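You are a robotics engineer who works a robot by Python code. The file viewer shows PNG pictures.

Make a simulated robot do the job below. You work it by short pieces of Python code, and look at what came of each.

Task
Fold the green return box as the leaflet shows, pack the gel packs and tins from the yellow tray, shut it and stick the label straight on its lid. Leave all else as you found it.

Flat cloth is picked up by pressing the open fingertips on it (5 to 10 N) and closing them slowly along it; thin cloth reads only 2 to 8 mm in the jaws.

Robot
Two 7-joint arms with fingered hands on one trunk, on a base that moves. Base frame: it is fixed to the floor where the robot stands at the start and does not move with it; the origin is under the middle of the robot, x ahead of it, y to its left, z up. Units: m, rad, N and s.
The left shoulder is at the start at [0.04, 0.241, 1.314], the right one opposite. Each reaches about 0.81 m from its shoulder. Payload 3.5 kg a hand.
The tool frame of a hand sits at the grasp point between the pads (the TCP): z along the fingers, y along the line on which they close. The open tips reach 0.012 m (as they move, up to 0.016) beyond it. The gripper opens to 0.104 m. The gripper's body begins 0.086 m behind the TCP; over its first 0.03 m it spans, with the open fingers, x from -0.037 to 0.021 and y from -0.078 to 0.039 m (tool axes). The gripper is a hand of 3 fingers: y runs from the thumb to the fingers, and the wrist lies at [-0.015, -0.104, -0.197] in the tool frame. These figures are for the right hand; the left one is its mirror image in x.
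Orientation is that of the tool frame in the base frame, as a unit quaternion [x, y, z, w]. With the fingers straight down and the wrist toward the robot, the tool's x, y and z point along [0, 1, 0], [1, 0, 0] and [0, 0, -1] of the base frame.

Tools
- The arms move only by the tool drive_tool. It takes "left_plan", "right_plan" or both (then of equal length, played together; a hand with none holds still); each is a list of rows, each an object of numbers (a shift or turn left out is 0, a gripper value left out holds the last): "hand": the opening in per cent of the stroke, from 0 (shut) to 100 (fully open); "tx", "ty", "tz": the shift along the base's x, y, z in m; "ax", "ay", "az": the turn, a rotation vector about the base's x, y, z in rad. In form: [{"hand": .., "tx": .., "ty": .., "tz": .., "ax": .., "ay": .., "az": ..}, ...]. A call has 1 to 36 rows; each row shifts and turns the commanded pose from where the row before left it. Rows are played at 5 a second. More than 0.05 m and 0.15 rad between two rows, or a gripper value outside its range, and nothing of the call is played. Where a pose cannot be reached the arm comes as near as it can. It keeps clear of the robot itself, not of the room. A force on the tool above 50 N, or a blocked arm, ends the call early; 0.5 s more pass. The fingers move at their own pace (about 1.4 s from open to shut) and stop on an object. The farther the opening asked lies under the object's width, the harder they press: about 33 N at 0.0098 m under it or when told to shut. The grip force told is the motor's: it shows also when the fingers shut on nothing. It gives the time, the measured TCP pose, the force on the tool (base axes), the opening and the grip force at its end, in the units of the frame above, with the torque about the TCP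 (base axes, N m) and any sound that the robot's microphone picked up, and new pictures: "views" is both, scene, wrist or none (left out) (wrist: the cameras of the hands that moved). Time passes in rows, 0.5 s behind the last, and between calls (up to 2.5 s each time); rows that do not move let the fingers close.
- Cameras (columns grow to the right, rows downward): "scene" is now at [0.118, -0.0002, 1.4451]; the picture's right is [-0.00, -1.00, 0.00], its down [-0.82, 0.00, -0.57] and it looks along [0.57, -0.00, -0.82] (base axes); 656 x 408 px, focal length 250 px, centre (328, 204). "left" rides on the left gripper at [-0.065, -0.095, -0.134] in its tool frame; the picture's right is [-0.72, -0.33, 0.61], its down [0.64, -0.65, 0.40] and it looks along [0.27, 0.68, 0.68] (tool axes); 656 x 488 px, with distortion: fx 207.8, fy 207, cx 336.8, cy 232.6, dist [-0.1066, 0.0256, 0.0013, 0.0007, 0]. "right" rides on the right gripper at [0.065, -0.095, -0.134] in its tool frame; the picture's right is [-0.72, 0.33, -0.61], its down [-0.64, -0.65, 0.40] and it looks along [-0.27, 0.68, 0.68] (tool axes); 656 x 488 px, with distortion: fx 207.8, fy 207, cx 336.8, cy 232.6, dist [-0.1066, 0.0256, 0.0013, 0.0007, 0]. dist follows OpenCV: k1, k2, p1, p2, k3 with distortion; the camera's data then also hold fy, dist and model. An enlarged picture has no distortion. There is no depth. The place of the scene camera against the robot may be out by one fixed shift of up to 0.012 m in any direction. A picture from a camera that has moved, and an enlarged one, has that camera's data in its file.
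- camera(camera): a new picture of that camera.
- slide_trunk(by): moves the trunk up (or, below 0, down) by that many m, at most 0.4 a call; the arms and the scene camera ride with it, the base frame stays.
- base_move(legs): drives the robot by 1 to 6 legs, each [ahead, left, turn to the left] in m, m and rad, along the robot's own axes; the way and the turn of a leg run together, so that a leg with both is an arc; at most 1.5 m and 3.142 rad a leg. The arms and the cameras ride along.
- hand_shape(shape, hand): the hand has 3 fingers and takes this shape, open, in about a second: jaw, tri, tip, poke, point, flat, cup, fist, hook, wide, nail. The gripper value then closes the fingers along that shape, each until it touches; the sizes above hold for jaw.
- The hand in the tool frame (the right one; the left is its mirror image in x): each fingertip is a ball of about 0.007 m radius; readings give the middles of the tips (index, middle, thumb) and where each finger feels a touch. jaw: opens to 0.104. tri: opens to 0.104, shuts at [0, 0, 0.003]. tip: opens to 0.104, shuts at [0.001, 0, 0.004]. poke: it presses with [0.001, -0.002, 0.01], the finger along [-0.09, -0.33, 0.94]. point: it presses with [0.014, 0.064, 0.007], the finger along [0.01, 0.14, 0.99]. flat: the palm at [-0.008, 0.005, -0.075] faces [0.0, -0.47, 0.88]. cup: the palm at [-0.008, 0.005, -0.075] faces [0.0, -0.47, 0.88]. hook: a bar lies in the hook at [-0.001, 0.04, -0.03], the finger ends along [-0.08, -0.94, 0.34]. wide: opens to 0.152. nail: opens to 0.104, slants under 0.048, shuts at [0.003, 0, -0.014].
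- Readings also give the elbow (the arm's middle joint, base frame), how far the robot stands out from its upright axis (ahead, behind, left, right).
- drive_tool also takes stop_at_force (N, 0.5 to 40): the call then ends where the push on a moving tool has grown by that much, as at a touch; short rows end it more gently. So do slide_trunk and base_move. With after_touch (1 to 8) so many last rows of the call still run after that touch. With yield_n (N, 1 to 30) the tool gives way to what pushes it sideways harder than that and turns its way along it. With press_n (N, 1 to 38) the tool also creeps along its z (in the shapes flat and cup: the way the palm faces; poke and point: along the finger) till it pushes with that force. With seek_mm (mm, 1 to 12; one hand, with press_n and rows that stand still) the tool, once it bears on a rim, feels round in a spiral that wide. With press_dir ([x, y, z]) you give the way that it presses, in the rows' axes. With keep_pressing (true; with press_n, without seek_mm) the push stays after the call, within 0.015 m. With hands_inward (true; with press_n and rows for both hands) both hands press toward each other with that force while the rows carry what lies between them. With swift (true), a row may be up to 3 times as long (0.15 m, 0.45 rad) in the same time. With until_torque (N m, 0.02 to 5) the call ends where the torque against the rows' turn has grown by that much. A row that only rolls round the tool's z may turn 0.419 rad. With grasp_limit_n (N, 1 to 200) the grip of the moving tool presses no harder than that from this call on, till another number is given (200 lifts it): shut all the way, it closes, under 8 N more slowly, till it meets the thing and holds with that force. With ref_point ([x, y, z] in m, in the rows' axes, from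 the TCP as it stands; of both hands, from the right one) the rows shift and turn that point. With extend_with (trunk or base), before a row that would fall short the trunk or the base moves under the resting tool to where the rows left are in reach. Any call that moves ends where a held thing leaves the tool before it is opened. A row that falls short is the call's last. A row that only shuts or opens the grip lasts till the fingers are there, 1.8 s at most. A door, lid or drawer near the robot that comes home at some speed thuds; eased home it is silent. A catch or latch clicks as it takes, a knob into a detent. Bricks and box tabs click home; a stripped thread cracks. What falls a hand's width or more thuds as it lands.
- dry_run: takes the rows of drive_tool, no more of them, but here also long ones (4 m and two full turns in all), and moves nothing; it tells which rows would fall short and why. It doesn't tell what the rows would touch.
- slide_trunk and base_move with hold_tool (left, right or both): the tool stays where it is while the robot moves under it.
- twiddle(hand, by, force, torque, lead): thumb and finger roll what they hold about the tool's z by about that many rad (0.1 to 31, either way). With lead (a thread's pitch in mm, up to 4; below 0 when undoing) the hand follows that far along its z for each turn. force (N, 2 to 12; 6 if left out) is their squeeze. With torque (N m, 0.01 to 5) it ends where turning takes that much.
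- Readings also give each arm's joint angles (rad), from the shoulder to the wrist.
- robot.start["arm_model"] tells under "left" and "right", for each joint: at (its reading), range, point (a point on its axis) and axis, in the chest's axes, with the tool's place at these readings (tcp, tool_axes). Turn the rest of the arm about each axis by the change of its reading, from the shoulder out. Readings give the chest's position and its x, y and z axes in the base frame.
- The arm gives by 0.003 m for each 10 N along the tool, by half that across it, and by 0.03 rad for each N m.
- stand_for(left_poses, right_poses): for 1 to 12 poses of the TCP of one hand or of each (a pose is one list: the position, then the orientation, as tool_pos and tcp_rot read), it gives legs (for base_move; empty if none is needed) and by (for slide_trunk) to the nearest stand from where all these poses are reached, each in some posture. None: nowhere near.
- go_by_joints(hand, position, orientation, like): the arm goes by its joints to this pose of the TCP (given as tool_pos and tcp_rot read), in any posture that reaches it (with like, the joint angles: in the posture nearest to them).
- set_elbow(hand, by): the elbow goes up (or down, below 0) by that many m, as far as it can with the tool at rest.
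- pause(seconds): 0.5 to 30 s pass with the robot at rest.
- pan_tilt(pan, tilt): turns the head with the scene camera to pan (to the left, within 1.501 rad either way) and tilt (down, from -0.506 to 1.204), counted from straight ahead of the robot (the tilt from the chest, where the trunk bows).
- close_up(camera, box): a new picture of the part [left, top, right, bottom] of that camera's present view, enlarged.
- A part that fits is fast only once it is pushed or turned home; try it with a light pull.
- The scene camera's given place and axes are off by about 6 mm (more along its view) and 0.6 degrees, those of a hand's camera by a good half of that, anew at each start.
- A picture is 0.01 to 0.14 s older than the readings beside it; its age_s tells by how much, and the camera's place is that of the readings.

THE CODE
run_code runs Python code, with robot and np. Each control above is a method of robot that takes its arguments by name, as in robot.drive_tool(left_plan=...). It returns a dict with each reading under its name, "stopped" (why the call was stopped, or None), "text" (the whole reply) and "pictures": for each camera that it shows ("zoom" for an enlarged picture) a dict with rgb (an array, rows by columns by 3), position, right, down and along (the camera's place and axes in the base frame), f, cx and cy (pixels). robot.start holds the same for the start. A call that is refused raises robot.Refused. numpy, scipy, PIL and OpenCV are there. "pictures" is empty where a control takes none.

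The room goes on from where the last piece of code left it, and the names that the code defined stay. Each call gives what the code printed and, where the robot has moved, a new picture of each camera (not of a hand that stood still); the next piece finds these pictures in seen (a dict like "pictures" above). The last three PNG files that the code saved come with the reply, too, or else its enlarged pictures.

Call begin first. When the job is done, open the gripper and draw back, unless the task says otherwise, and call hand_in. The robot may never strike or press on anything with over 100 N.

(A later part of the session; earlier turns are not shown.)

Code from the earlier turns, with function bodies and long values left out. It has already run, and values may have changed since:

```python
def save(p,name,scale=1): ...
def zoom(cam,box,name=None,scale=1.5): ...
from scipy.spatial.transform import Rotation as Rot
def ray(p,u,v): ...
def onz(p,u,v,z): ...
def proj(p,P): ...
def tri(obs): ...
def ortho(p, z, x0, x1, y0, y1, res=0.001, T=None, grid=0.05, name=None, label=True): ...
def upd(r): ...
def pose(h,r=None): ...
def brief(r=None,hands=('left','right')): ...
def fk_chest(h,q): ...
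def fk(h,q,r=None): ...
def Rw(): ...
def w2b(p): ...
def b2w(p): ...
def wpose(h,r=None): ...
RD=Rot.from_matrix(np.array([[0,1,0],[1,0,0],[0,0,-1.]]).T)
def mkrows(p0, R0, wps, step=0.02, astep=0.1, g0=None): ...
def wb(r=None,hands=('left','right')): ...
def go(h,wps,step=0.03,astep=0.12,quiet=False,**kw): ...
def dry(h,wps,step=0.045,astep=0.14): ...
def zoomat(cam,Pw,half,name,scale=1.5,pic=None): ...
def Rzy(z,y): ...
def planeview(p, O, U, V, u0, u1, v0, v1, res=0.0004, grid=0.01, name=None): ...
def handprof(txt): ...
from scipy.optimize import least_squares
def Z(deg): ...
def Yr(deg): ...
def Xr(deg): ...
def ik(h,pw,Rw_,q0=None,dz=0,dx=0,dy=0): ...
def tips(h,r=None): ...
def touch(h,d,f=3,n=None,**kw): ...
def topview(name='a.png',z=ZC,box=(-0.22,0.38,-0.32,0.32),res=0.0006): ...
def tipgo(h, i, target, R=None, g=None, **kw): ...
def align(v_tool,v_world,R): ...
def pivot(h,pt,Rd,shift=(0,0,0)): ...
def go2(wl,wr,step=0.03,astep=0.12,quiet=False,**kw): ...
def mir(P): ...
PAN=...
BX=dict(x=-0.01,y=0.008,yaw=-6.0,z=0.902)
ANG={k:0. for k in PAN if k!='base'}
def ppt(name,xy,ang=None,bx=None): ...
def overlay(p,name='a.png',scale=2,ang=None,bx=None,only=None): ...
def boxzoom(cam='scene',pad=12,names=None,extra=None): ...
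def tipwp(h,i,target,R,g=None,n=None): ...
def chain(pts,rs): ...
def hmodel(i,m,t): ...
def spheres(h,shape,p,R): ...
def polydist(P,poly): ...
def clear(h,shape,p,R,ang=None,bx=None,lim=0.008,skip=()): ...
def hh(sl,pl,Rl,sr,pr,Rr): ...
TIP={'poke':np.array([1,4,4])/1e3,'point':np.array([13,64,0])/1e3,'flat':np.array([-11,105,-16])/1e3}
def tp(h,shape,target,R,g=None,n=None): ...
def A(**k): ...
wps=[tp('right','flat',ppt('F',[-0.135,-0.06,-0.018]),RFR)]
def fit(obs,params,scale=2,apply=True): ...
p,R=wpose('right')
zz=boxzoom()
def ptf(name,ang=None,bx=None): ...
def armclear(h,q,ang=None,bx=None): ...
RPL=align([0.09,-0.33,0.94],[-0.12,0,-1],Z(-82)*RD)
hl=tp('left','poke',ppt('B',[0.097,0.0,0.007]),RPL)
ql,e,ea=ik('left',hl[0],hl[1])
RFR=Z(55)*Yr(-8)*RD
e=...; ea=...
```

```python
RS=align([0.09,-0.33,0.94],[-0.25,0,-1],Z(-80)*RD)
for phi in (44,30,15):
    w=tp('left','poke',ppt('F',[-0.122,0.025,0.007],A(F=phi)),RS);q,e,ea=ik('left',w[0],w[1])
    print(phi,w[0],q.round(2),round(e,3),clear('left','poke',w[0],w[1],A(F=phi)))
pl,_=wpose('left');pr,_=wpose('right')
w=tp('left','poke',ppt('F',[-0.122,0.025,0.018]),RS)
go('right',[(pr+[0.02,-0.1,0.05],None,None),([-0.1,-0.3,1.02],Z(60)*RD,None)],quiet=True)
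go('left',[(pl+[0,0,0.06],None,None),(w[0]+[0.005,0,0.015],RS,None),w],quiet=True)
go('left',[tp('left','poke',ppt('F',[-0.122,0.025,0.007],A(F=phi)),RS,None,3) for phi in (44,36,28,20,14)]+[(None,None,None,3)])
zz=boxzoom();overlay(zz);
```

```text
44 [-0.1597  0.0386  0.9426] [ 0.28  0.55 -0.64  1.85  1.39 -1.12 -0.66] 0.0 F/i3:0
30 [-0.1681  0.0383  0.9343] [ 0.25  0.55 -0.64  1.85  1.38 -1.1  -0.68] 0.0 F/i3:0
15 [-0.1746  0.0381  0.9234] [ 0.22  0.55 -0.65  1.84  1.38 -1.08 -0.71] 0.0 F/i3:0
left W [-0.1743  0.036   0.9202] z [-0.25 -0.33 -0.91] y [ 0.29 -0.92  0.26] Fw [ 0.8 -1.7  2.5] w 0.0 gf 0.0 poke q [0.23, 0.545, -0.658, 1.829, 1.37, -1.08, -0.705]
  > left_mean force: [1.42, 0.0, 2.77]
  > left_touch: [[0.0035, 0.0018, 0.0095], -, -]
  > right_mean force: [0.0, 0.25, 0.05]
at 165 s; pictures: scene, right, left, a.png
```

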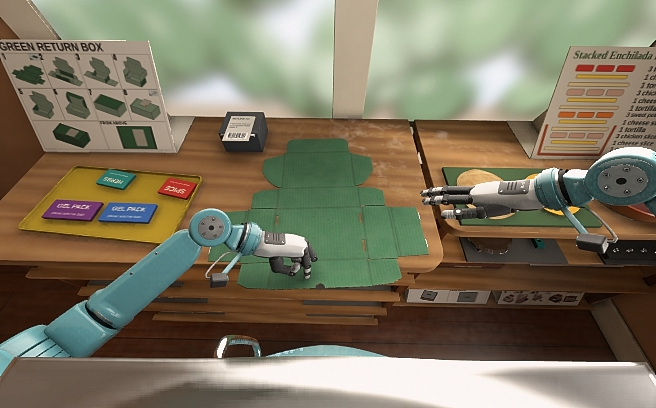

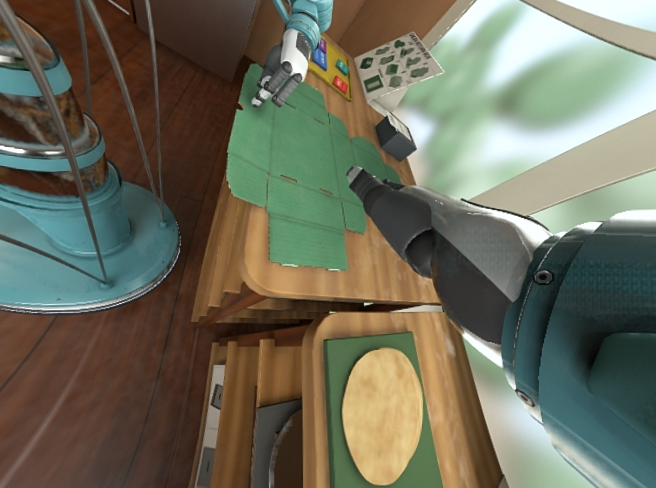

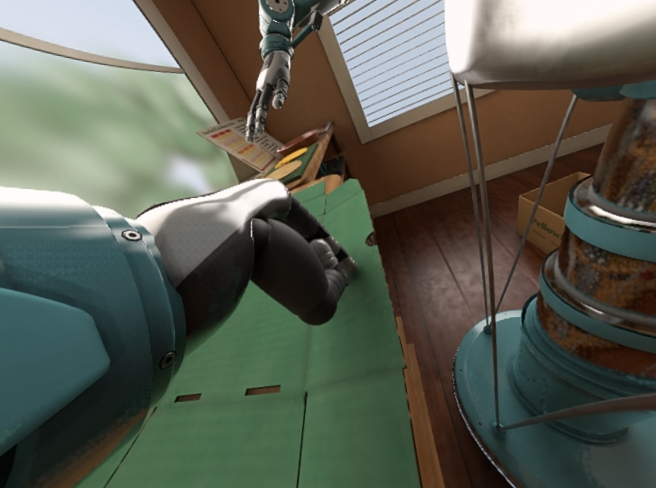

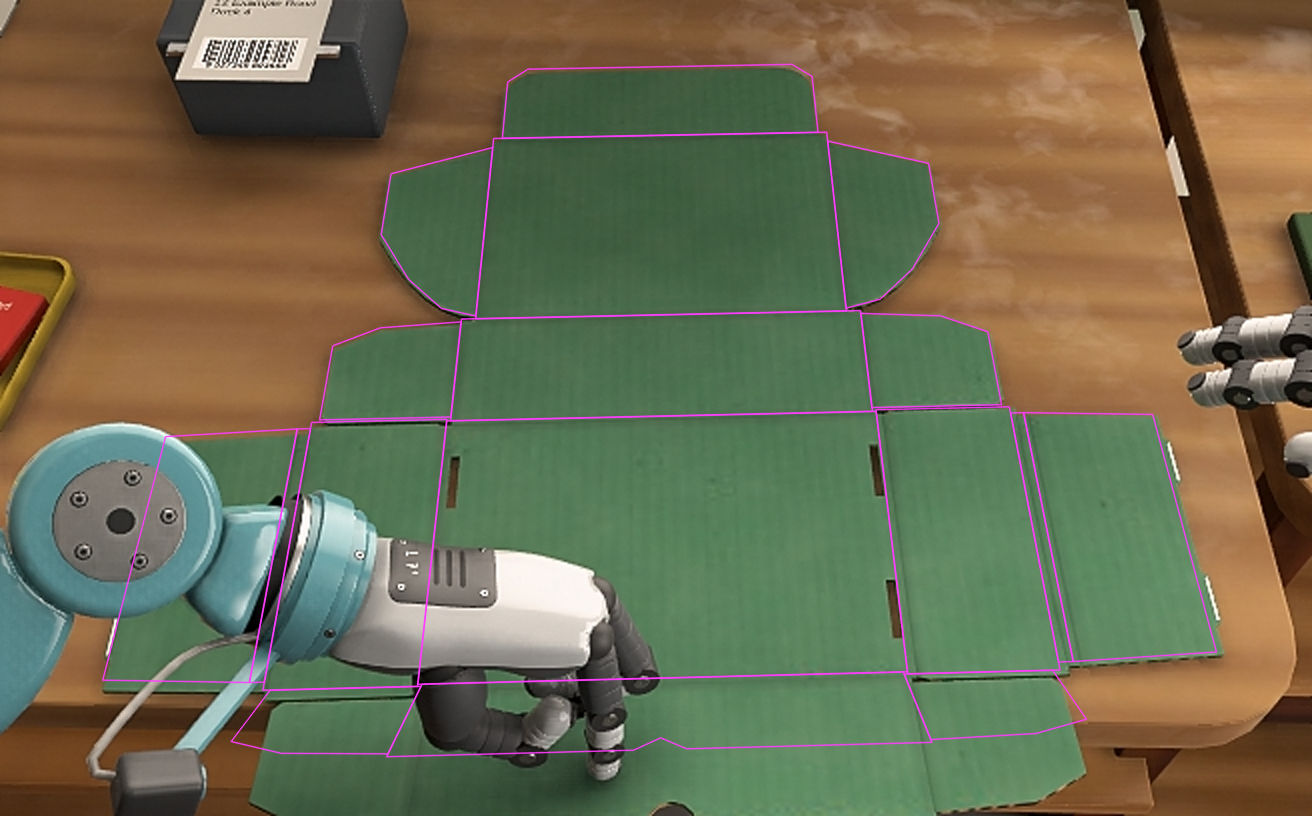

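```python
pl,_=wpose('left')
go('left',[(pl+[0.015,0,0.07],None,None,8)],quiet=True)
RFL=Z(-45)*Yr(12)*RD;RFR=Z(45)*Yr(12)*RD
a=ppt('base',[0.09,0.22]);b=ppt('base',[0.09,-0.22])
go('left',[tp('left','flat',a+[0,0,0.1],RFL)],quiet=True)
upd(robot.hand_shape(shape='flat',hand='left'))
go2([tp('left','flat',a+[0,0,0.04],RFL),tp('left','flat',a+[0,0,0.012],RFL)],[tp('right','flat',b+[0,0,0.04],RFR),tp('right','flat',b+[0,0,0.012],RFR)],quiet=True)
touch('left',[0,0,-0.014],f=1.5,n=10);touch('right',[0,0,-0.014],f=1.5,n=10)
ANG['F']=35
zz=boxzoom();overlay(zz);
```

```text
STOPPED: stopped in row 10 (left hand): the force on the tool changed by as much as was asked; the commanded pose now lies on the row's line, as far along as the tool got
left W [-0.0575  0.3047  0.9092] z [-0.14  0.14 -0.98] y [ 0.69 -0.69 -0.2 ] Fw [-0.2  1.   2. ] w 0.0 gf 0.1 flat q [0.349, 0.869, -0.508, 1.684, 1.079, -1.141, -0.426]
  > left_touch: [-, [0.0113, 0.1077, -0.0142], -]
  > stopped in row 10 (left hand): the force on the tool changed by as much as was asked; the commanded pose now lies on the row's line, as far along as the tool got
 tips [[0.002, 0.2295, 0.9107], [0.0263, 0.2352, 0.9069], [-0.0406, 0.2301, 0.9431]]
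STOPPED: stopped in row 10 (right hand): the force on the tool changed by as much as was asked; the commanded pose now lies on the row's line, as far along as the tool got
right W [-0.0426 -0.272   0.9091] z [-0.14 -0.15 -0.98] y [ 0.69  0.69 -0.2 ] Fw [-0.4 -0.2  1.3] w 0.0963 gf 0.0 flat q [0.614, 0.894, -0.918, 1.714, 1.044, -1.016, -0.148]
  > left_touch: [-, [0.0107, 0.1064, -0.013], -]
  > right_touch: [-, [-0.0105, 0.1077, -0.0137], -]
  > stopped in row 10 (right hand): the force on the tool changed by as much as was asked; the commanded pose now lies on the row's line, as far along as the tool got
 tips [[0.0198, -0.1951, 0.9122], [0.0429, -0.2024, 0.9068], [-0.0253, -0.1967, 0.9443]]
at 177 s; pictures: scene, right, left, a.png
```

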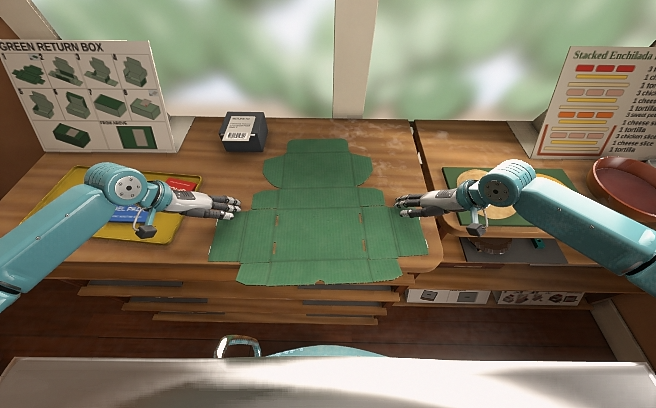

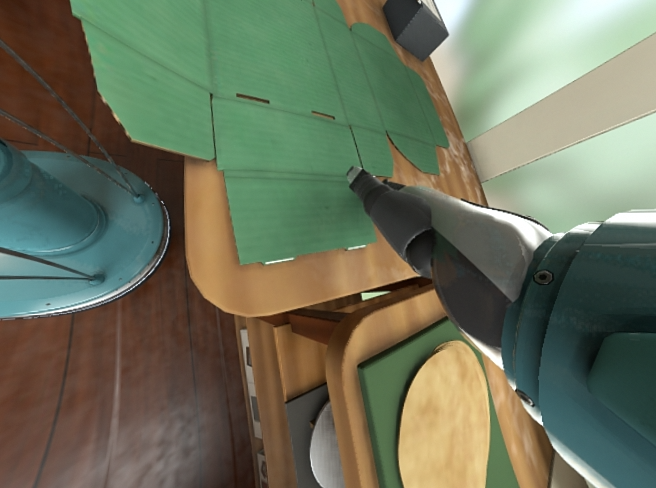

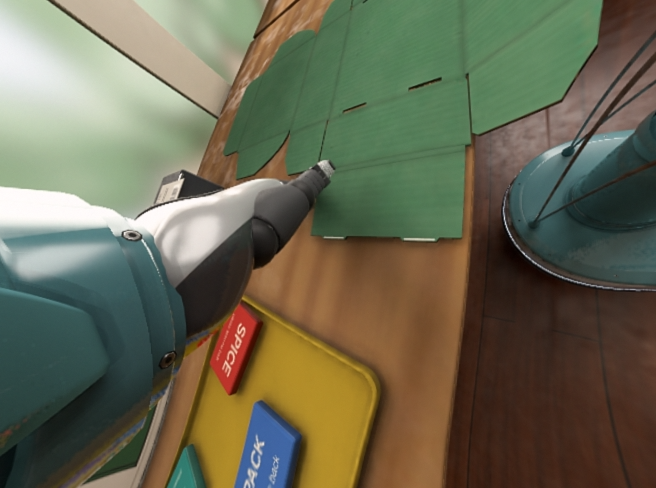

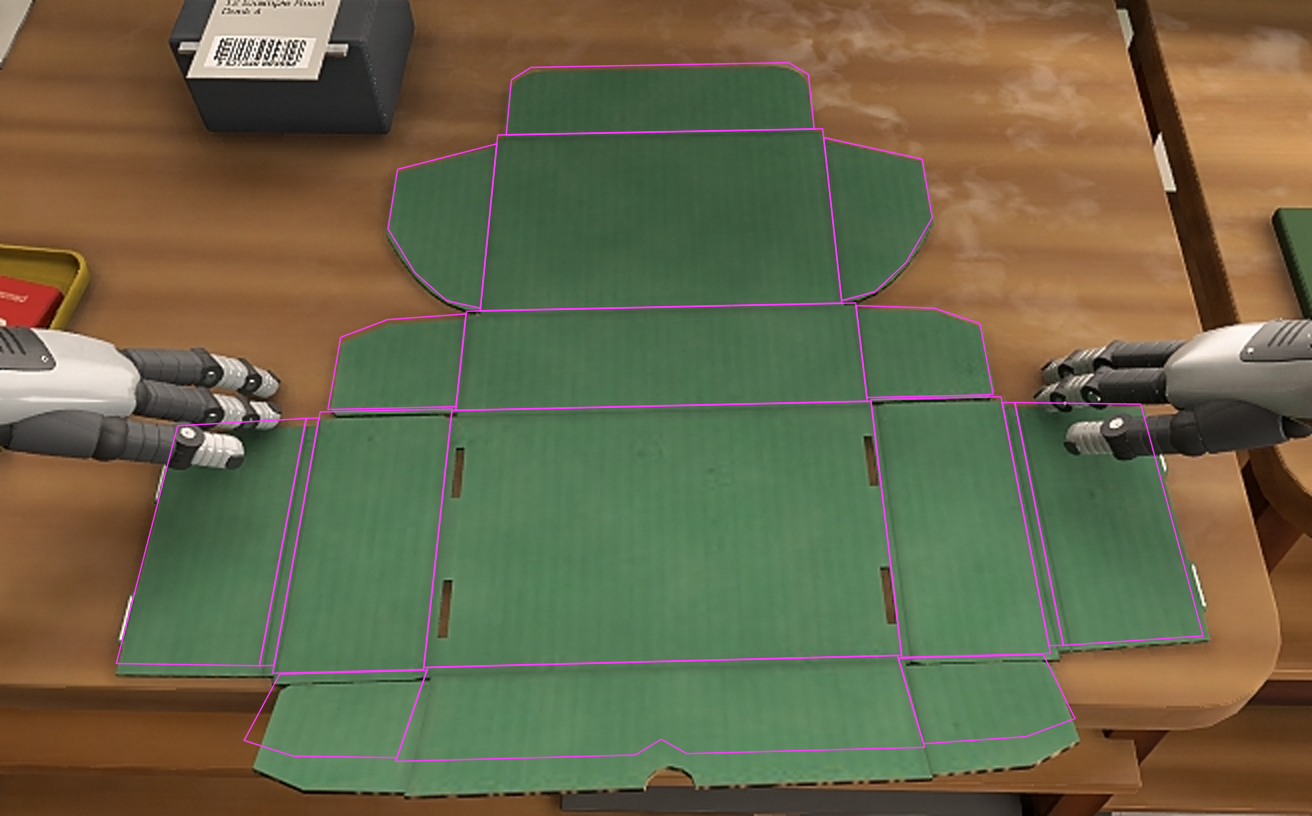

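```python
ANG['F']=20
pl,_=wpose('left');pr,_=wpose('right')
tl=tips('left')[1];tr=tips('right')[1]
go2([(pl+[-0.042-tl[0],0.002,0.0003],None,None,22),(None,None,None,2)],[(pr+[-0.05-tr[0],0.002,0.0003],None,None,22),(None,None,None,2)])
print(tips('left'),tips('right'))
BX.update(x=-0.122,y=0.012,yaw=-1.3)
pl,_=wpose('left');pr,_=wpose('right')
go2([(pl+[0.005,0,0.0],None,None),(pl+[0.005,0,0.08],None,None)],[(pr+[0.005,0,0.0],None,None),(pr+[0.005,0,0.08],None,None)],quiet=True)
zz=boxzoom();overlay(zz);
```

```text
left W [-0.1265  0.307   0.9116] z [-0.14  0.15 -0.98] y [ 0.69 -0.69 -0.21] Fw [ 0.1 -0.4  1.7] w 0.0 gf 0.0 flat q [0.091, 1.044, -0.433, 1.941, 1.061, -1.028, -0.297]
right W [-0.1345 -0.2706  0.9097] z [-0.13 -0.14 -0.98] y [ 0.69  0.7  -0.19] Fw [0.3 0.5 3.7] w 0.0963 gf 0.0 flat q [0.387, 1.105, -0.906, 2.066, 0.883, -0.92, 0.084]
  > left_mean force: [0.81, -0.08, 1.54]
  > left_touch: [-, [0.0113, 0.1079, -0.0147], -]
  > right_mean force: [0.95, 0.93, 3.58]
  > right_touch: [-, [-0.0114, 0.1063, -0.0154], -]
[[-0.0658  0.2309  0.9142]
 [-0.0417  0.2374  0.909 ]
 [-0.1098  0.232   0.9457]] [[-0.0722 -0.1937  0.9139]
 [-0.0508 -0.203   0.9094]
 [-0.1176 -0.1956  0.9455]]
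at 184 s; pictures: scene, right, left, a.png
```

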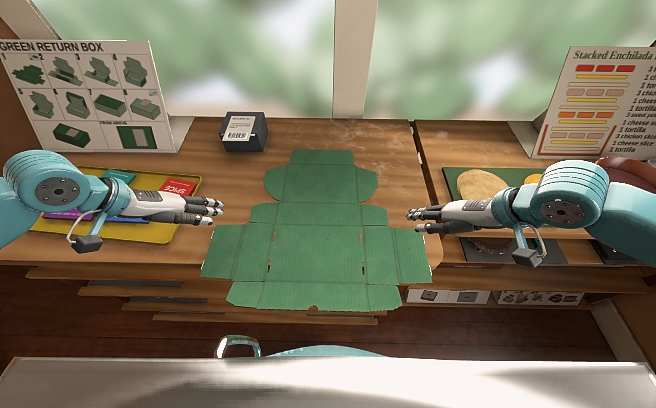

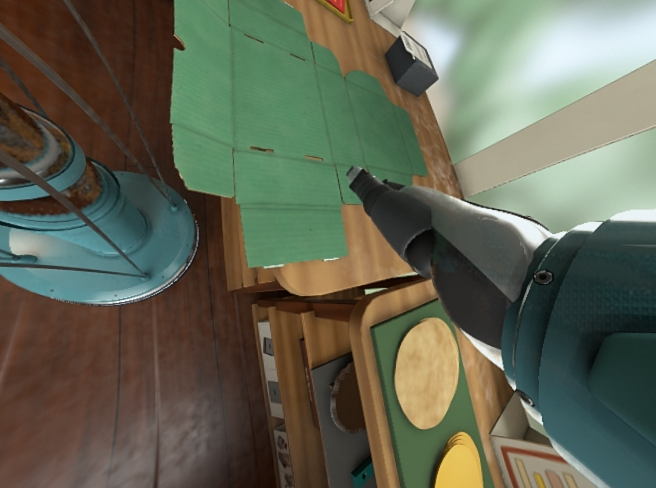

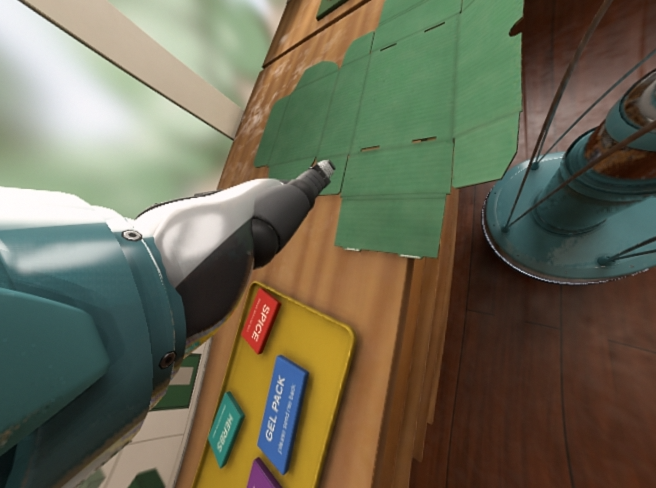

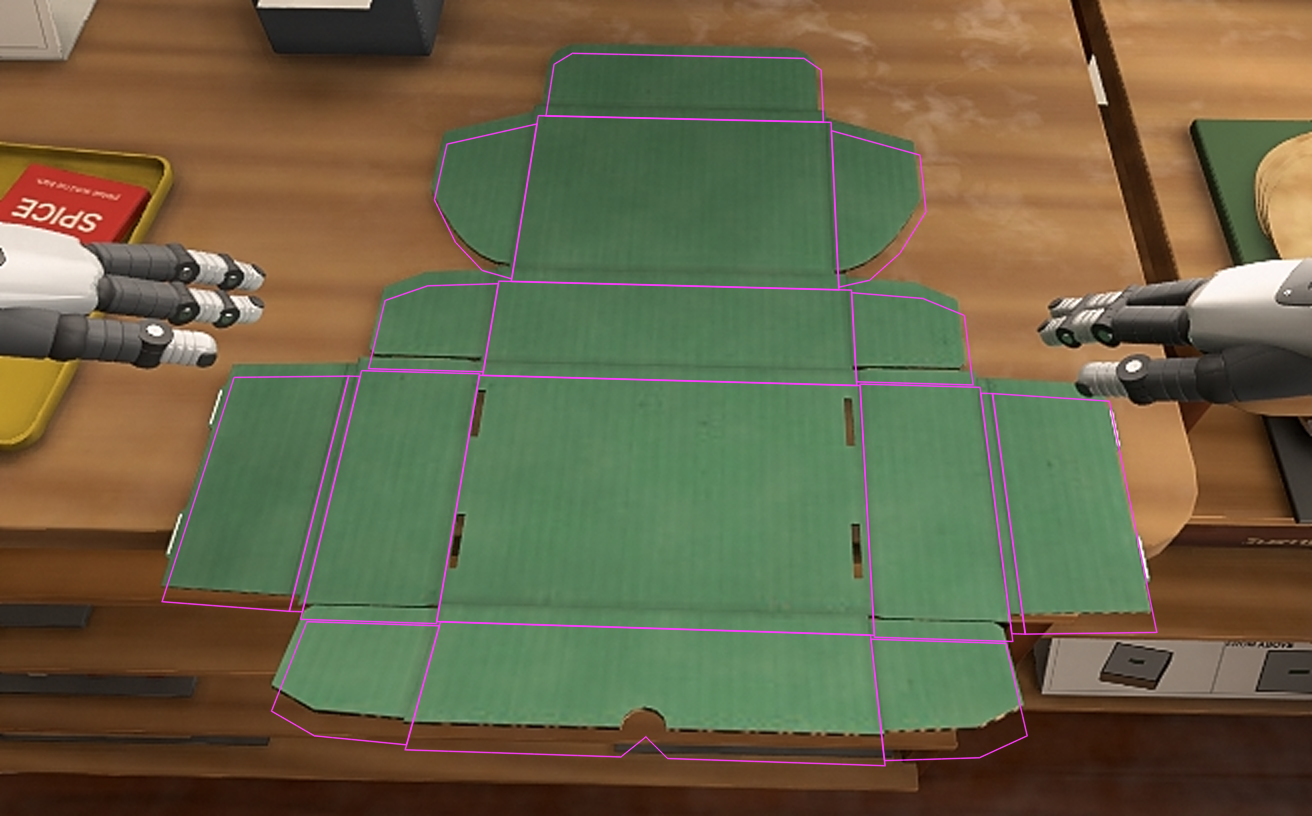

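```python
fit([(zz,'IL',(-.068,.263),(167,585)),(zz,'IR',(-.068,-.263),(1150,611)),(zz,'IL',(.068,.263),(233,365)),(zz,'lid',(.287,-.105),(826,110)),(zz,'F',(-.1455,.113),(407,721)),(zz,'F',(-.1455,-.113),(883,733))],['x','y','yaw','F'])
pl,_=wpose('left')
RS=align([0.09,-0.33,0.94],[-0.1,0,-1],Z(-80)*RD)
w=tp('left','poke',ppt('base',[-0.067,0.01,0.012]),RS)
print(w[0],clear('left','poke',w[0]-[0,0,0.016],RS))
go('left',[(w[0]+[0,0,0.05],RS,None)],quiet=True)
upd(robot.hand_shape(shape='poke',hand='left'))
go('left',[w,(w[0]-[0,0,0.016],RS,None,10),(None,None,None,3)])
print(tips('left'))
zz=boxzoom('right',names=['base','lid','tuck','B','dR','SR','IR']);save(zz,'b.png')
zz=boxzoom();overlay(zz);
```

```text
{'x': -0.1119, 'y': 0.0129, 'yaw': -0.959, 'F': 24.5981} res px [-2.  0.  0. -1.  2. -0.  0.  1. -1. -0.  1.  0.]
[-0.1782  0.0293  0.9163] base/i2:7 base/i3:-5 F/i3:1
left W [-0.1782  0.0326  0.904 ] z [-0.11 -0.35 -0.93] y [ 0.23 -0.92  0.32] Fw [ 1.6 -0.4  3.2] w 0.0 gf 0.1 poke q [0.182, 0.583, -0.705, 1.855, 1.347, -0.932, -0.848]
  > left_mean force: [-0.03, 0.09, 3.14]
  > left_touch: [[0.0027, 0.0037, 0.0098], -, -]
  > right_mean force: [-0.15, -0.09, 0.04]
[[-0.18    0.0304  0.902 ]
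 [-0.1647  0.0552  0.9445]
 [-0.1798  0.0487  0.9429]]
at 190 s; pictures: scene, left, b.png, a.png
```

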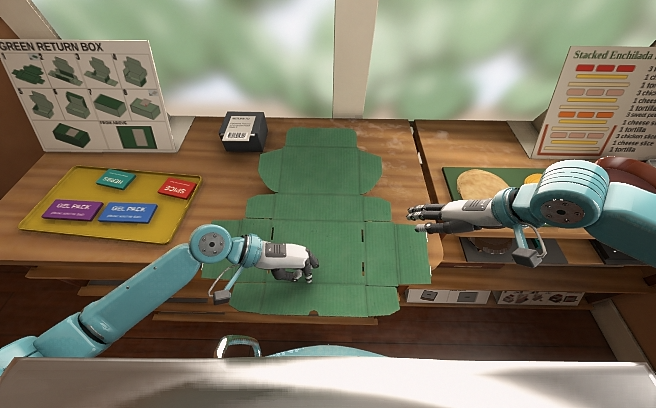

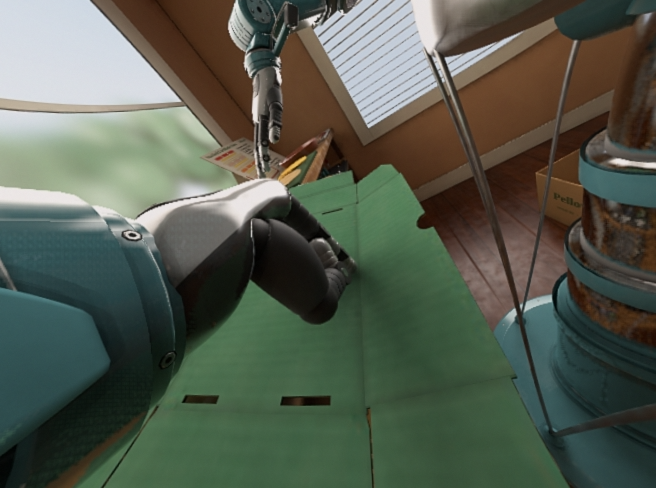

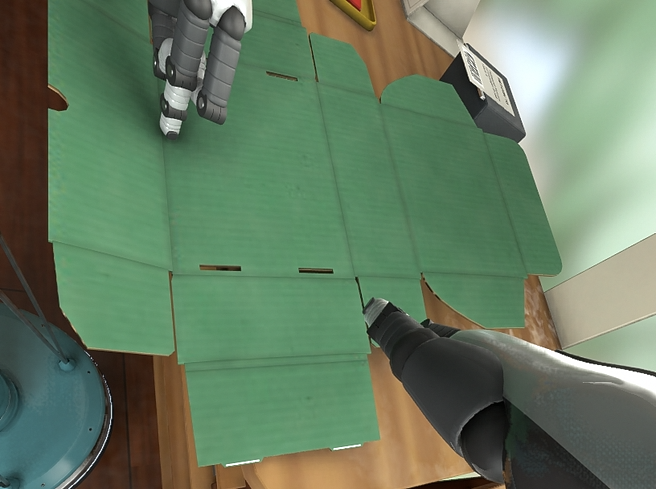

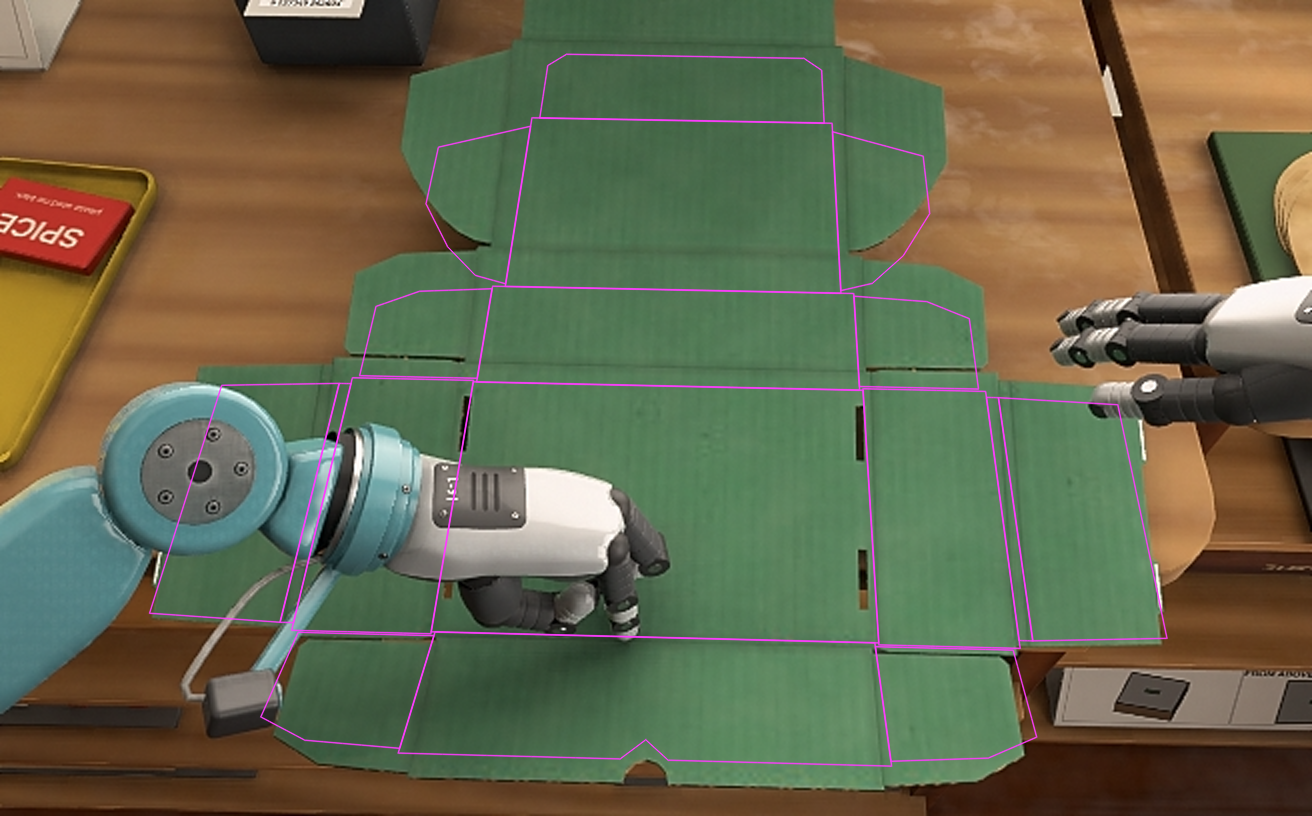

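```python
def ptf(name,ang=None,bx=None):
    ang=ang or ANG;bx=bx or BX
    par,hp,ax,_=PAN[name]
    if par is None:
        M=Z(bx['yaw']).as_matrix();t=np.array([bx['x'],bx['y'],bx['z']])
        if bx.get('tilt'):
            Rh=Yr(bx['tilt']).as_matrix();h=np.array([bx.get('hx',0.074),0,0]);return M@Rh,M@(h-Rh@h)+t
        return M,t
    Rp,tp_=ptf(par,ang,bx);Rh=Rot.from_rotvec(np.array(ax,float)*np.radians(ang[name])).as_matrix();h=np.array([hp[0],hp[1],0.])
    return Rp@Rh,Rp@(h-Rh@h)+tp_
BX.update(tilt=-12.,hx=-0.04)
fit([(zz,'IL',(.068,.263),(199,367)),(zz,'IR',(-.068,-.263),(1161,643)),(zz,'lid',(.287,-.105),(841,47)),(zz,'lid',(.287,.105),(516,42)),(zz,'dR',(.258,-.166),(942,87)),(zz,'dL',(.258,.166),(411,76)),(zz,'eBR',(.126,-.183),(982,286)),(zz,'eBL',(.126,.183),(355,272))],['tilt','B','x','y'])
print(ppt('dR',[0.2,-0.166]),ppt('lid',[0.2,-0.1]),ppt('eBR',[0.13,-0.18]))
TIP['jaw100']=np.array([-2.5,59,3.5])/1e3
def hookR(phi,down=10,yawd=0):
    # fingers (tool y) toward the plate's outer normal, tool z to the left
    n=np.array([np.sin(np.radians(phi)),0,-np.cos(np.radians(phi))])
    return Z(yawd)*Xr(-down)*Rzy([0,1,0],n)
q=np.array([0.5,0.5,-0.5,1.5,2.2,-0.8,-1.5])
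for phi,roll,dn in ((15,15,0),(30,30,5),(60,55,10),(90,75,20),(120,90,25),(140,95,25)):
    bx=dict(BX,tilt=0);an=A(B=phi);R=hookR(roll,dn)
    w=tp('right','jaw100',ppt('lid',[0.205,-0.118,-0.009],an,bx),R);q,e,ea=ik('right',w[0],R,q)
    print(phi,w[0],q.round(2),round(e,3),round(ea,2),clear('right','jaw100',w[0],R,an,bx))
```

```text
{'tilt': -15.6632, 'B': -2.2227, 'x': -0.1122, 'y': 0.0133} res px [ 1. -1. -1. -2.  2. -0. -4. -1.  0.  1. -0.  3.  2.  0. -1.  1.]
[ 0.0773 -0.1559  0.9621] [ 0.0784 -0.0899  0.9621] [ 0.009  -0.1687  0.9458]
15 [ 0.0758 -0.1116  0.9848] [ 0.96  0.58 -1.23  1.02  2.14 -0.89  1.34] 0.0 0.0 lid/m3:7 dR/i1:-8 dR/i2:-8 dR/i3:0 dR/m1:6 dR/m2:7 dR/m3:0
30 [ 0.0504 -0.1068  1.0122] [ 0.95  0.76 -1.29  1.43  1.92 -0.6   1.45] 0.0 0.0 lid/i3:8 lid/m3:8 dR/i1:-6 dR/i2:-8 dR/i3:0 dR/m1:3 dR/m2:4 dR/m3:0
60 [-0.0138 -0.1043  1.0469] [ 0.7   0.95 -1.12  1.89  1.25 -0.35  1.69] 0.0 0.0 lid/i3:7 dR/i1:-7 dR/i2:-8 dR/i3:1 dR/m1:1 dR/m2:3 dR/m3:-1
90 [-0.0875 -0.1033  1.0508] [ 0.27  1.   -0.81  2.19  0.64 -0.39  1.75] 0.0 0.0 lid/i3:7 dR/i1:-8 dR/i2:-5 dR/i3:2 dR/m1:2 dR/m2:5 dR/m3:-2
120 [-0.1569 -0.107   1.0237] [-0.12  1.01 -0.65  2.26  0.33 -0.2   1.58] 0.0 0.0 lid/i3:8 dR/i1:5 dR/i2:7 dR/i3:4 dR/m2:8 dR/m3:-4
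140 [-0.1937 -0.1086  0.9922] [-0.29  0.97 -0.62  2.2   0.23 -0.02  1.48] 0.0 0.0 dR/i3:6 dR/m2:7 dR/m3:-6
at 190 s; pictures: none, as the robot has not moved
```

```python
TIP['jaw50']=np.array([-2.5,33,4])/1e3
upd(robot.hand_shape(shape='jaw',hand='right'))
R0=hookR(14,0,-5)
w_in=tp('right','jaw50',ppt('lid',[0.205,-0.112,-0.016]),R0)
w_out=(w_in[0]+[-0.01,-0.10,0.0],R0,50)
print(w_in[0],clear('right','jaw50',w_in[0],R0),'|',clear('right','jaw50',w_out[0],R0))
path=[([-0.08,-0.25,1.08],Z(70)*RD,50),([0.0,-0.23,1.08],hookR(90,25),50),(w_out[0]+[0,0,0.06],R0,50),w_out,w_in]
dry('right',path);
for phi,roll,dn in ((20,20,0),(30,30,0),(45,45,3),(60,58,6),(80,72,12)):
    bx=dict(BX,tilt=0);an=A(B=phi);R=hookR(roll,dn,-5)
    w=tp('right','jaw50',ppt('lid',[0.205,-0.112,-0.009],an,bx),R)
    print(phi,w[0],clear('right','jaw50',w[0],R,an,bx))
```

```text
[ 0.0809 -0.1055  0.9803] dR/i3:7 dR/m3:7 | 
every row is in reach
right fingertips at the last pose, as now bent (base frame): [[0.657, -0.129, 0.923], [0.641, -0.132, 0.916], [0.635, -0.134, 1.032]]
20 [ 0.0768 -0.1052  0.9702] lid/i3:3 lid/m3:3 dR/i1:8 dR/i3:0 dR/m3:0 table/m1:5
30 [ 0.0632 -0.1046  0.9895] lid/i3:3 lid/m3:3 dR/i1:7 dR/i3:0 dR/m3:0
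45 [ 0.0372 -0.1023  1.0135] lid/i3:3 lid/m3:3 dR/i1:4 dR/i3:0 dR/m3:0
60 [ 0.0065 -0.1007  1.0309] lid/i3:3 lid/m3:3 dR/i1:3 dR/i3:0 dR/m3:0
80 [-0.0391 -0.0991  1.0426] lid/i3:3 lid/m3:3 dR/i1:4 dR/i3:1 dR/m1:7 dR/m3:-1
at 191 s; pictures: scene, right
```

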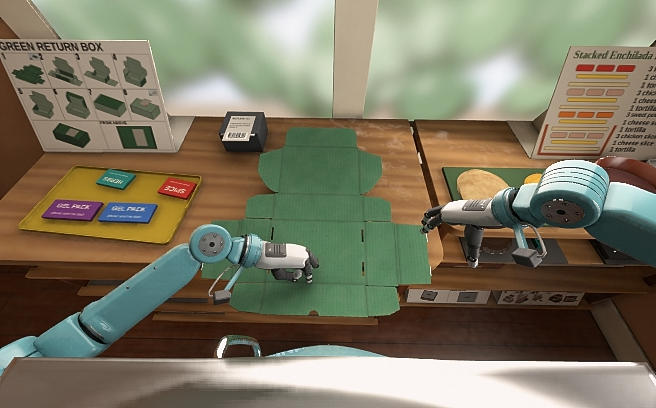

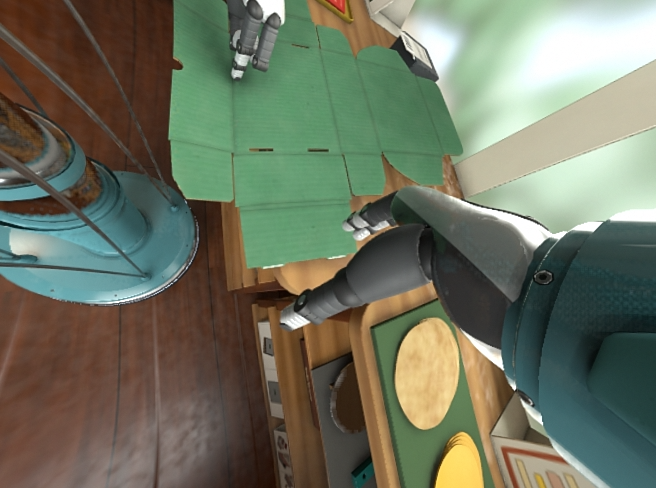

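```python
go('right',path[:4])
go('right',[w_in,(None,None,None,2)],step=0.015)
print(tips('right'))
zz=boxzoom();overlay(zz);
```

```text
right W [ 0.0704 -0.2036  0.9794] z [0.09 1.   0.  ] y [ 0.24 -0.02 -0.97] Fw [-0.1  0.4 -0.2] w 0.0516 gf 0.2 jaw q [0.836, 0.702, -1.023, 1.004, 2.107, -0.997, 1.288]
  > left_touch: [[0.0044, 0.0047, 0.0096], -, -]
right W [ 0.082  -0.1067  0.9825] z [0.09 1.   0.  ] y [ 0.24 -0.02 -0.97] Fw [-0.2  0.4 -0.8] w 0.0516 gf 0.0 jaw q [0.873, 0.56, -1.091, 1.08, 1.967, -0.845, 1.494]
  > left_mean force: [-0.55, -0.32, 2.85]
  > left_touch: [[0.0044, 0.0051, 0.0101], -, -]
  > right_mean force: [0.29, 0.29, -0.07]
[[ 0.0961 -0.1039  0.9513]
 [ 0.0795 -0.1023  0.9479]
 [ 0.0741 -0.1031  1.0151]]
at 200 s; pictures: scene, right, a.png
```

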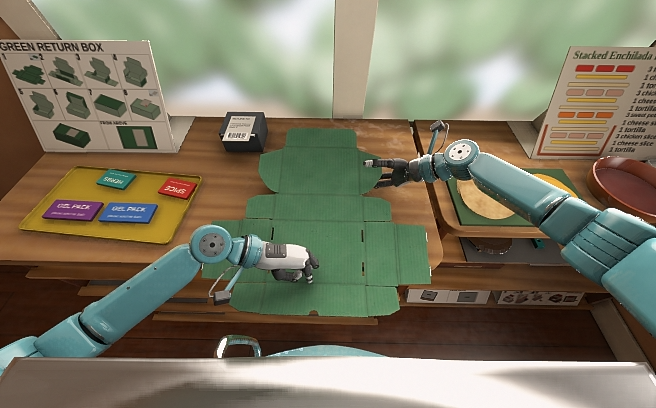

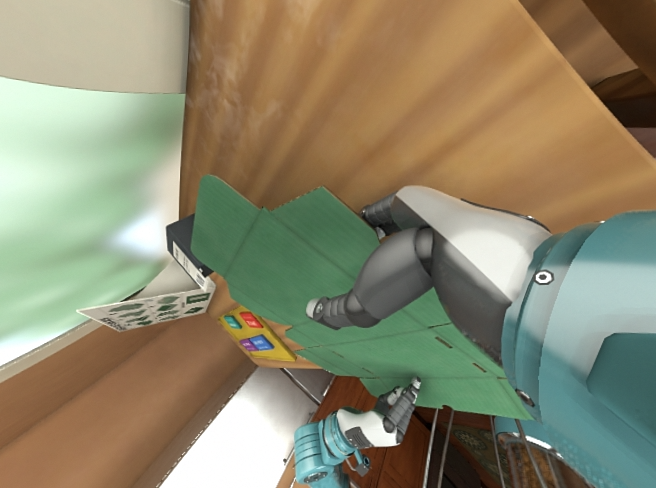

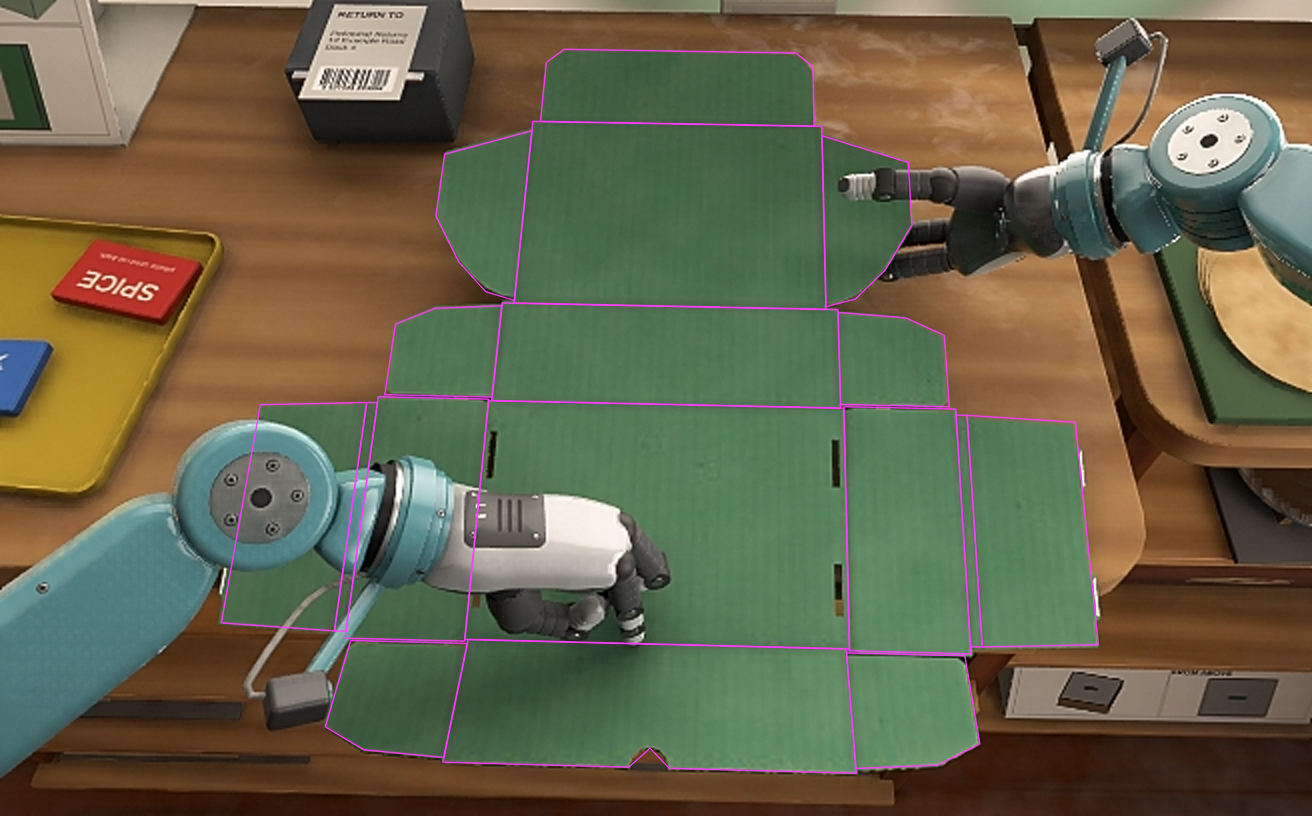

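```python
bx0=dict(BX,tilt=0)
RH=align([0.09,-0.33,0.94],[0.08,0,-1],Z(-68)*RD)
hl=tp('left','poke',ppt('base',[0.04,-0.035,0.007],bx=bx0),RH)
for phi,roll,dn in ((45,45,3),(70,66,8),(80,72,12),(90,78,15)):
    an=A(B=phi);R=hookR(roll,dn,-5);w=tp('right','jaw50',ppt('lid',[0.205,-0.112,-0.009],an,bx0),R)
    print(phi,clear('left','poke',hl[0],RH,an,bx0),hh('poke',hl[0],RH,('jaw',50),w[0],R))
pl,_=wpose('left')
go('left',[(pl+[0,0,0.02],None,None,8),(pl+[0,0,0.05],None,None),(hl[0]+[0,0,0.05],RH,None),(hl[0]+[0,0,0.025],RH,None),(hl[0]+[0,0,0.001],RH,None,6)],quiet=True)
go('left',[(None,None,None,6)],press_n=10,keep_pressing=True,press_dir=[0,0,-1]);wb(hands=('right',))
BX['tilt']=0;ANG['B']=22
zz=boxzoom();overlay(zz);
```

```text
45 base/i3:0 table/i3:2 palm-t3:100
70 base/i3:0 table/i3:2 palm-t3:76
80 base/i3:0 table/i3:2 palm-t3:71
90 base/i3:0 table/i3:2 palm-t3:70
left W [-0.0696 -0.0182  0.9115] z [ 0.11 -0.35 -0.93] y [ 0.32 -0.87  0.36] Fw [ 1.5 -0.4  8. ] w 0.0 gf 0.1 poke q [0.351, 0.379, -0.745, 1.651, 1.124, -0.784, -0.764]
  > left_mean force: [0.28, 1.2, 7.41]
  > left_touch: [[-0.0048, 0.0046, 0.0111], -, -]
  > right_mean force: [-0.13, 0.01, -2.72]
  > right_touch: [-, [-0.0121, 0.028, 0.0043], -]
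right W [ 0.0813 -0.1074  0.9802] z [0.09 1.   0.  ] y [ 0.24 -0.02 -0.97] Fw [-0.3 -1.  -3.6] w 0.0518 gf 0.0 jaw q [0.871, 0.56, -1.089, 1.079, 1.967, -0.845, 1.492]
  > left_mean force: [0.28, 1.2, 7.41]
  > left_touch: [[-0.0048, 0.0046, 0.0111], -, -]
  > right_mean force: [-0.13, 0.01, -2.72]
  > right_touch: [-, [-0.0121, 0.028, 0.0043], -]
at 206 s; pictures: scene, left, a.png
```

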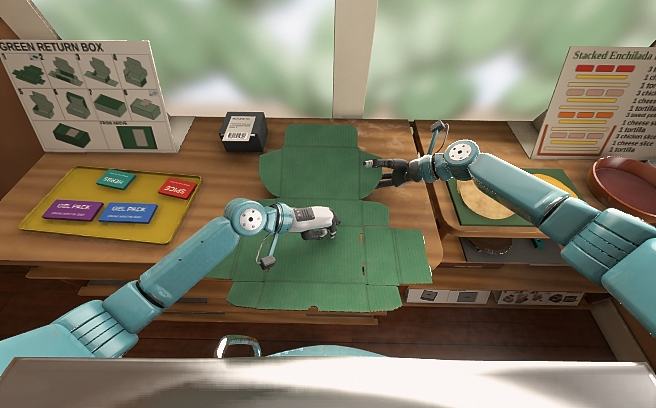

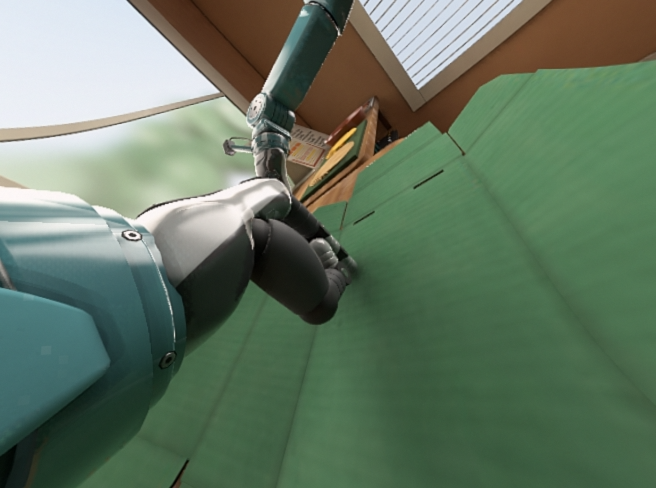

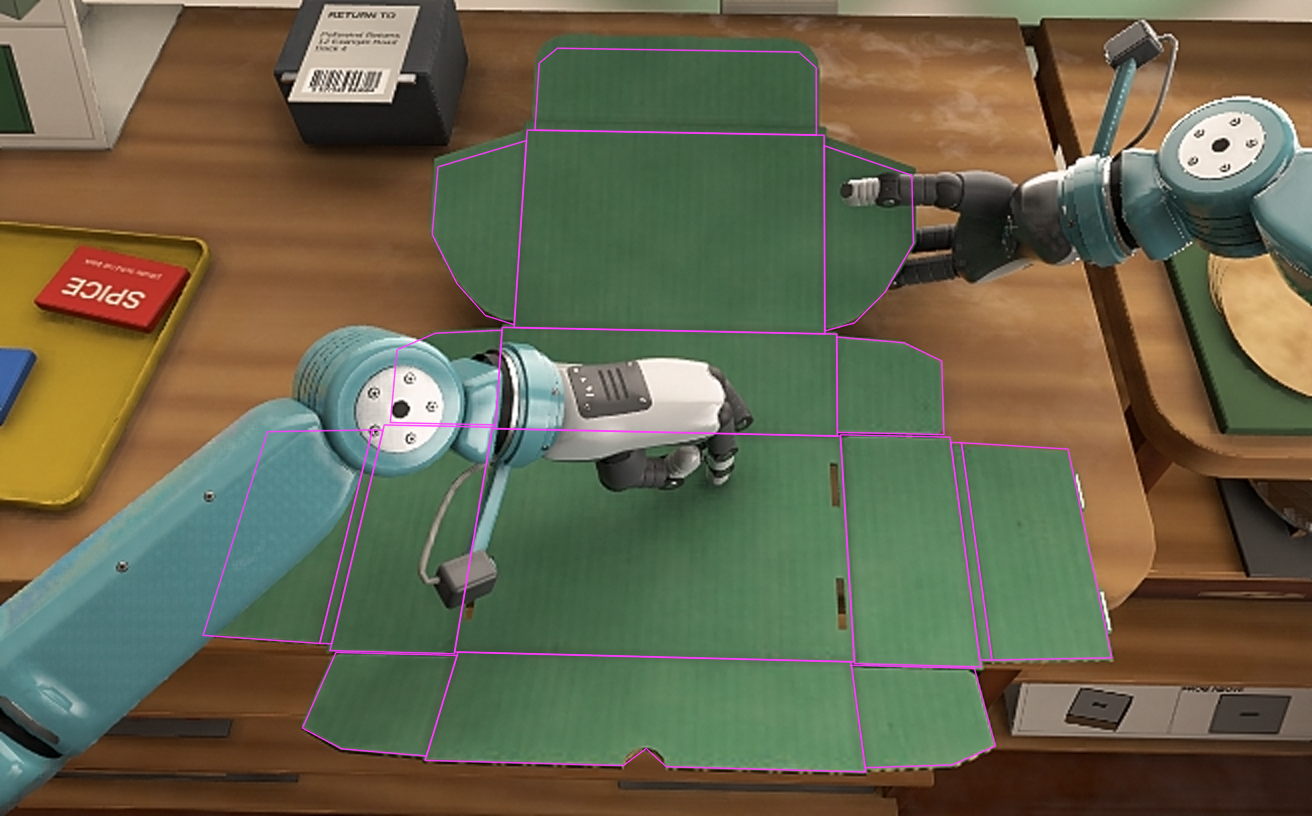

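```python
def hookwp(phi,roll,dn,n=3,xy=(0.205,-0.112)):
    return tp('right','jaw50',ppt('lid',[xy[0],xy[1],-0.009],A(B=phi,lid=0)),hookR(roll,dn,-5),None,n)
go('right',[hookwp(*a) for a in ((30,30,0),(40,40,2),(50,49,4),(60,58,6))]+[(None,None,None,3)]);wb(hands=('left',))
go('right',[hookwp(*a) for a in ((70,66,8),(78,71,11),(86,76,14))]+[(None,None,None,3)])
ANG['B']=84
zz=boxzoom();overlay(zz);
```

```text
right W [ 0.0085 -0.1019  1.0301] z [ 0.09  0.99 -0.11] y [ 0.84 -0.13 -0.53] Fw [ 0.4  0.  -1.4] w 0.0517 gf 0.1 jaw q [0.668, 0.876, -1.145, 1.78, 1.133, -0.206, 1.77]
  > left_mean force: [1.63, -2.2, 9.89]
  > left_touch: [[-0.0076, -0.0094, 0.0069], -, -]
  > right_mean force: [1.26, 0.65, -1.32]
  > right_touch: [[0.006, 0.0265, 0.004], [-0.0105, 0.0271, 0.0024], -]
left W [-0.0714 -0.0192  0.9136] z [ 0.11 -0.34 -0.93] y [ 0.32 -0.87  0.36] Fw [-0.2 -2.2 10.4] w 0.0 gf 0.1 poke q [0.353, 0.377, -0.745, 1.653, 1.122, -0.785, -0.757]
  > left_mean force: [1.63, -2.2, 9.89]
  > left_touch: [[-0.0076, -0.0094, 0.0069], -, -]
  > right_mean force: [1.26, 0.65, -1.32]
  > right_touch: [[0.006, 0.0265, 0.004], [-0.0105, 0.0271, 0.0024], -]
right W [-0.0552 -0.0977  1.0431] z [ 0.08  0.97 -0.24] y [ 0.96 -0.14 -0.23] Fw [ 1.9 -0.5  0.3] w 0.0517 gf 0.1 jaw q [0.253, 0.885, -0.782, 2.058, 0.588, -0.291, 1.782]
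  > left_mean force: [-2.61, 0.22, 10.22]
  > left_touch: [[-0.0073, -0.0079, 0.0077], -, -]
  > right_mean force: [1.8, 0.76, 0.0]
  > right_touch: [-, [-0.0117, 0.0271, 0.0035], -]
at 212 s; pictures: scene, right, a.png
```

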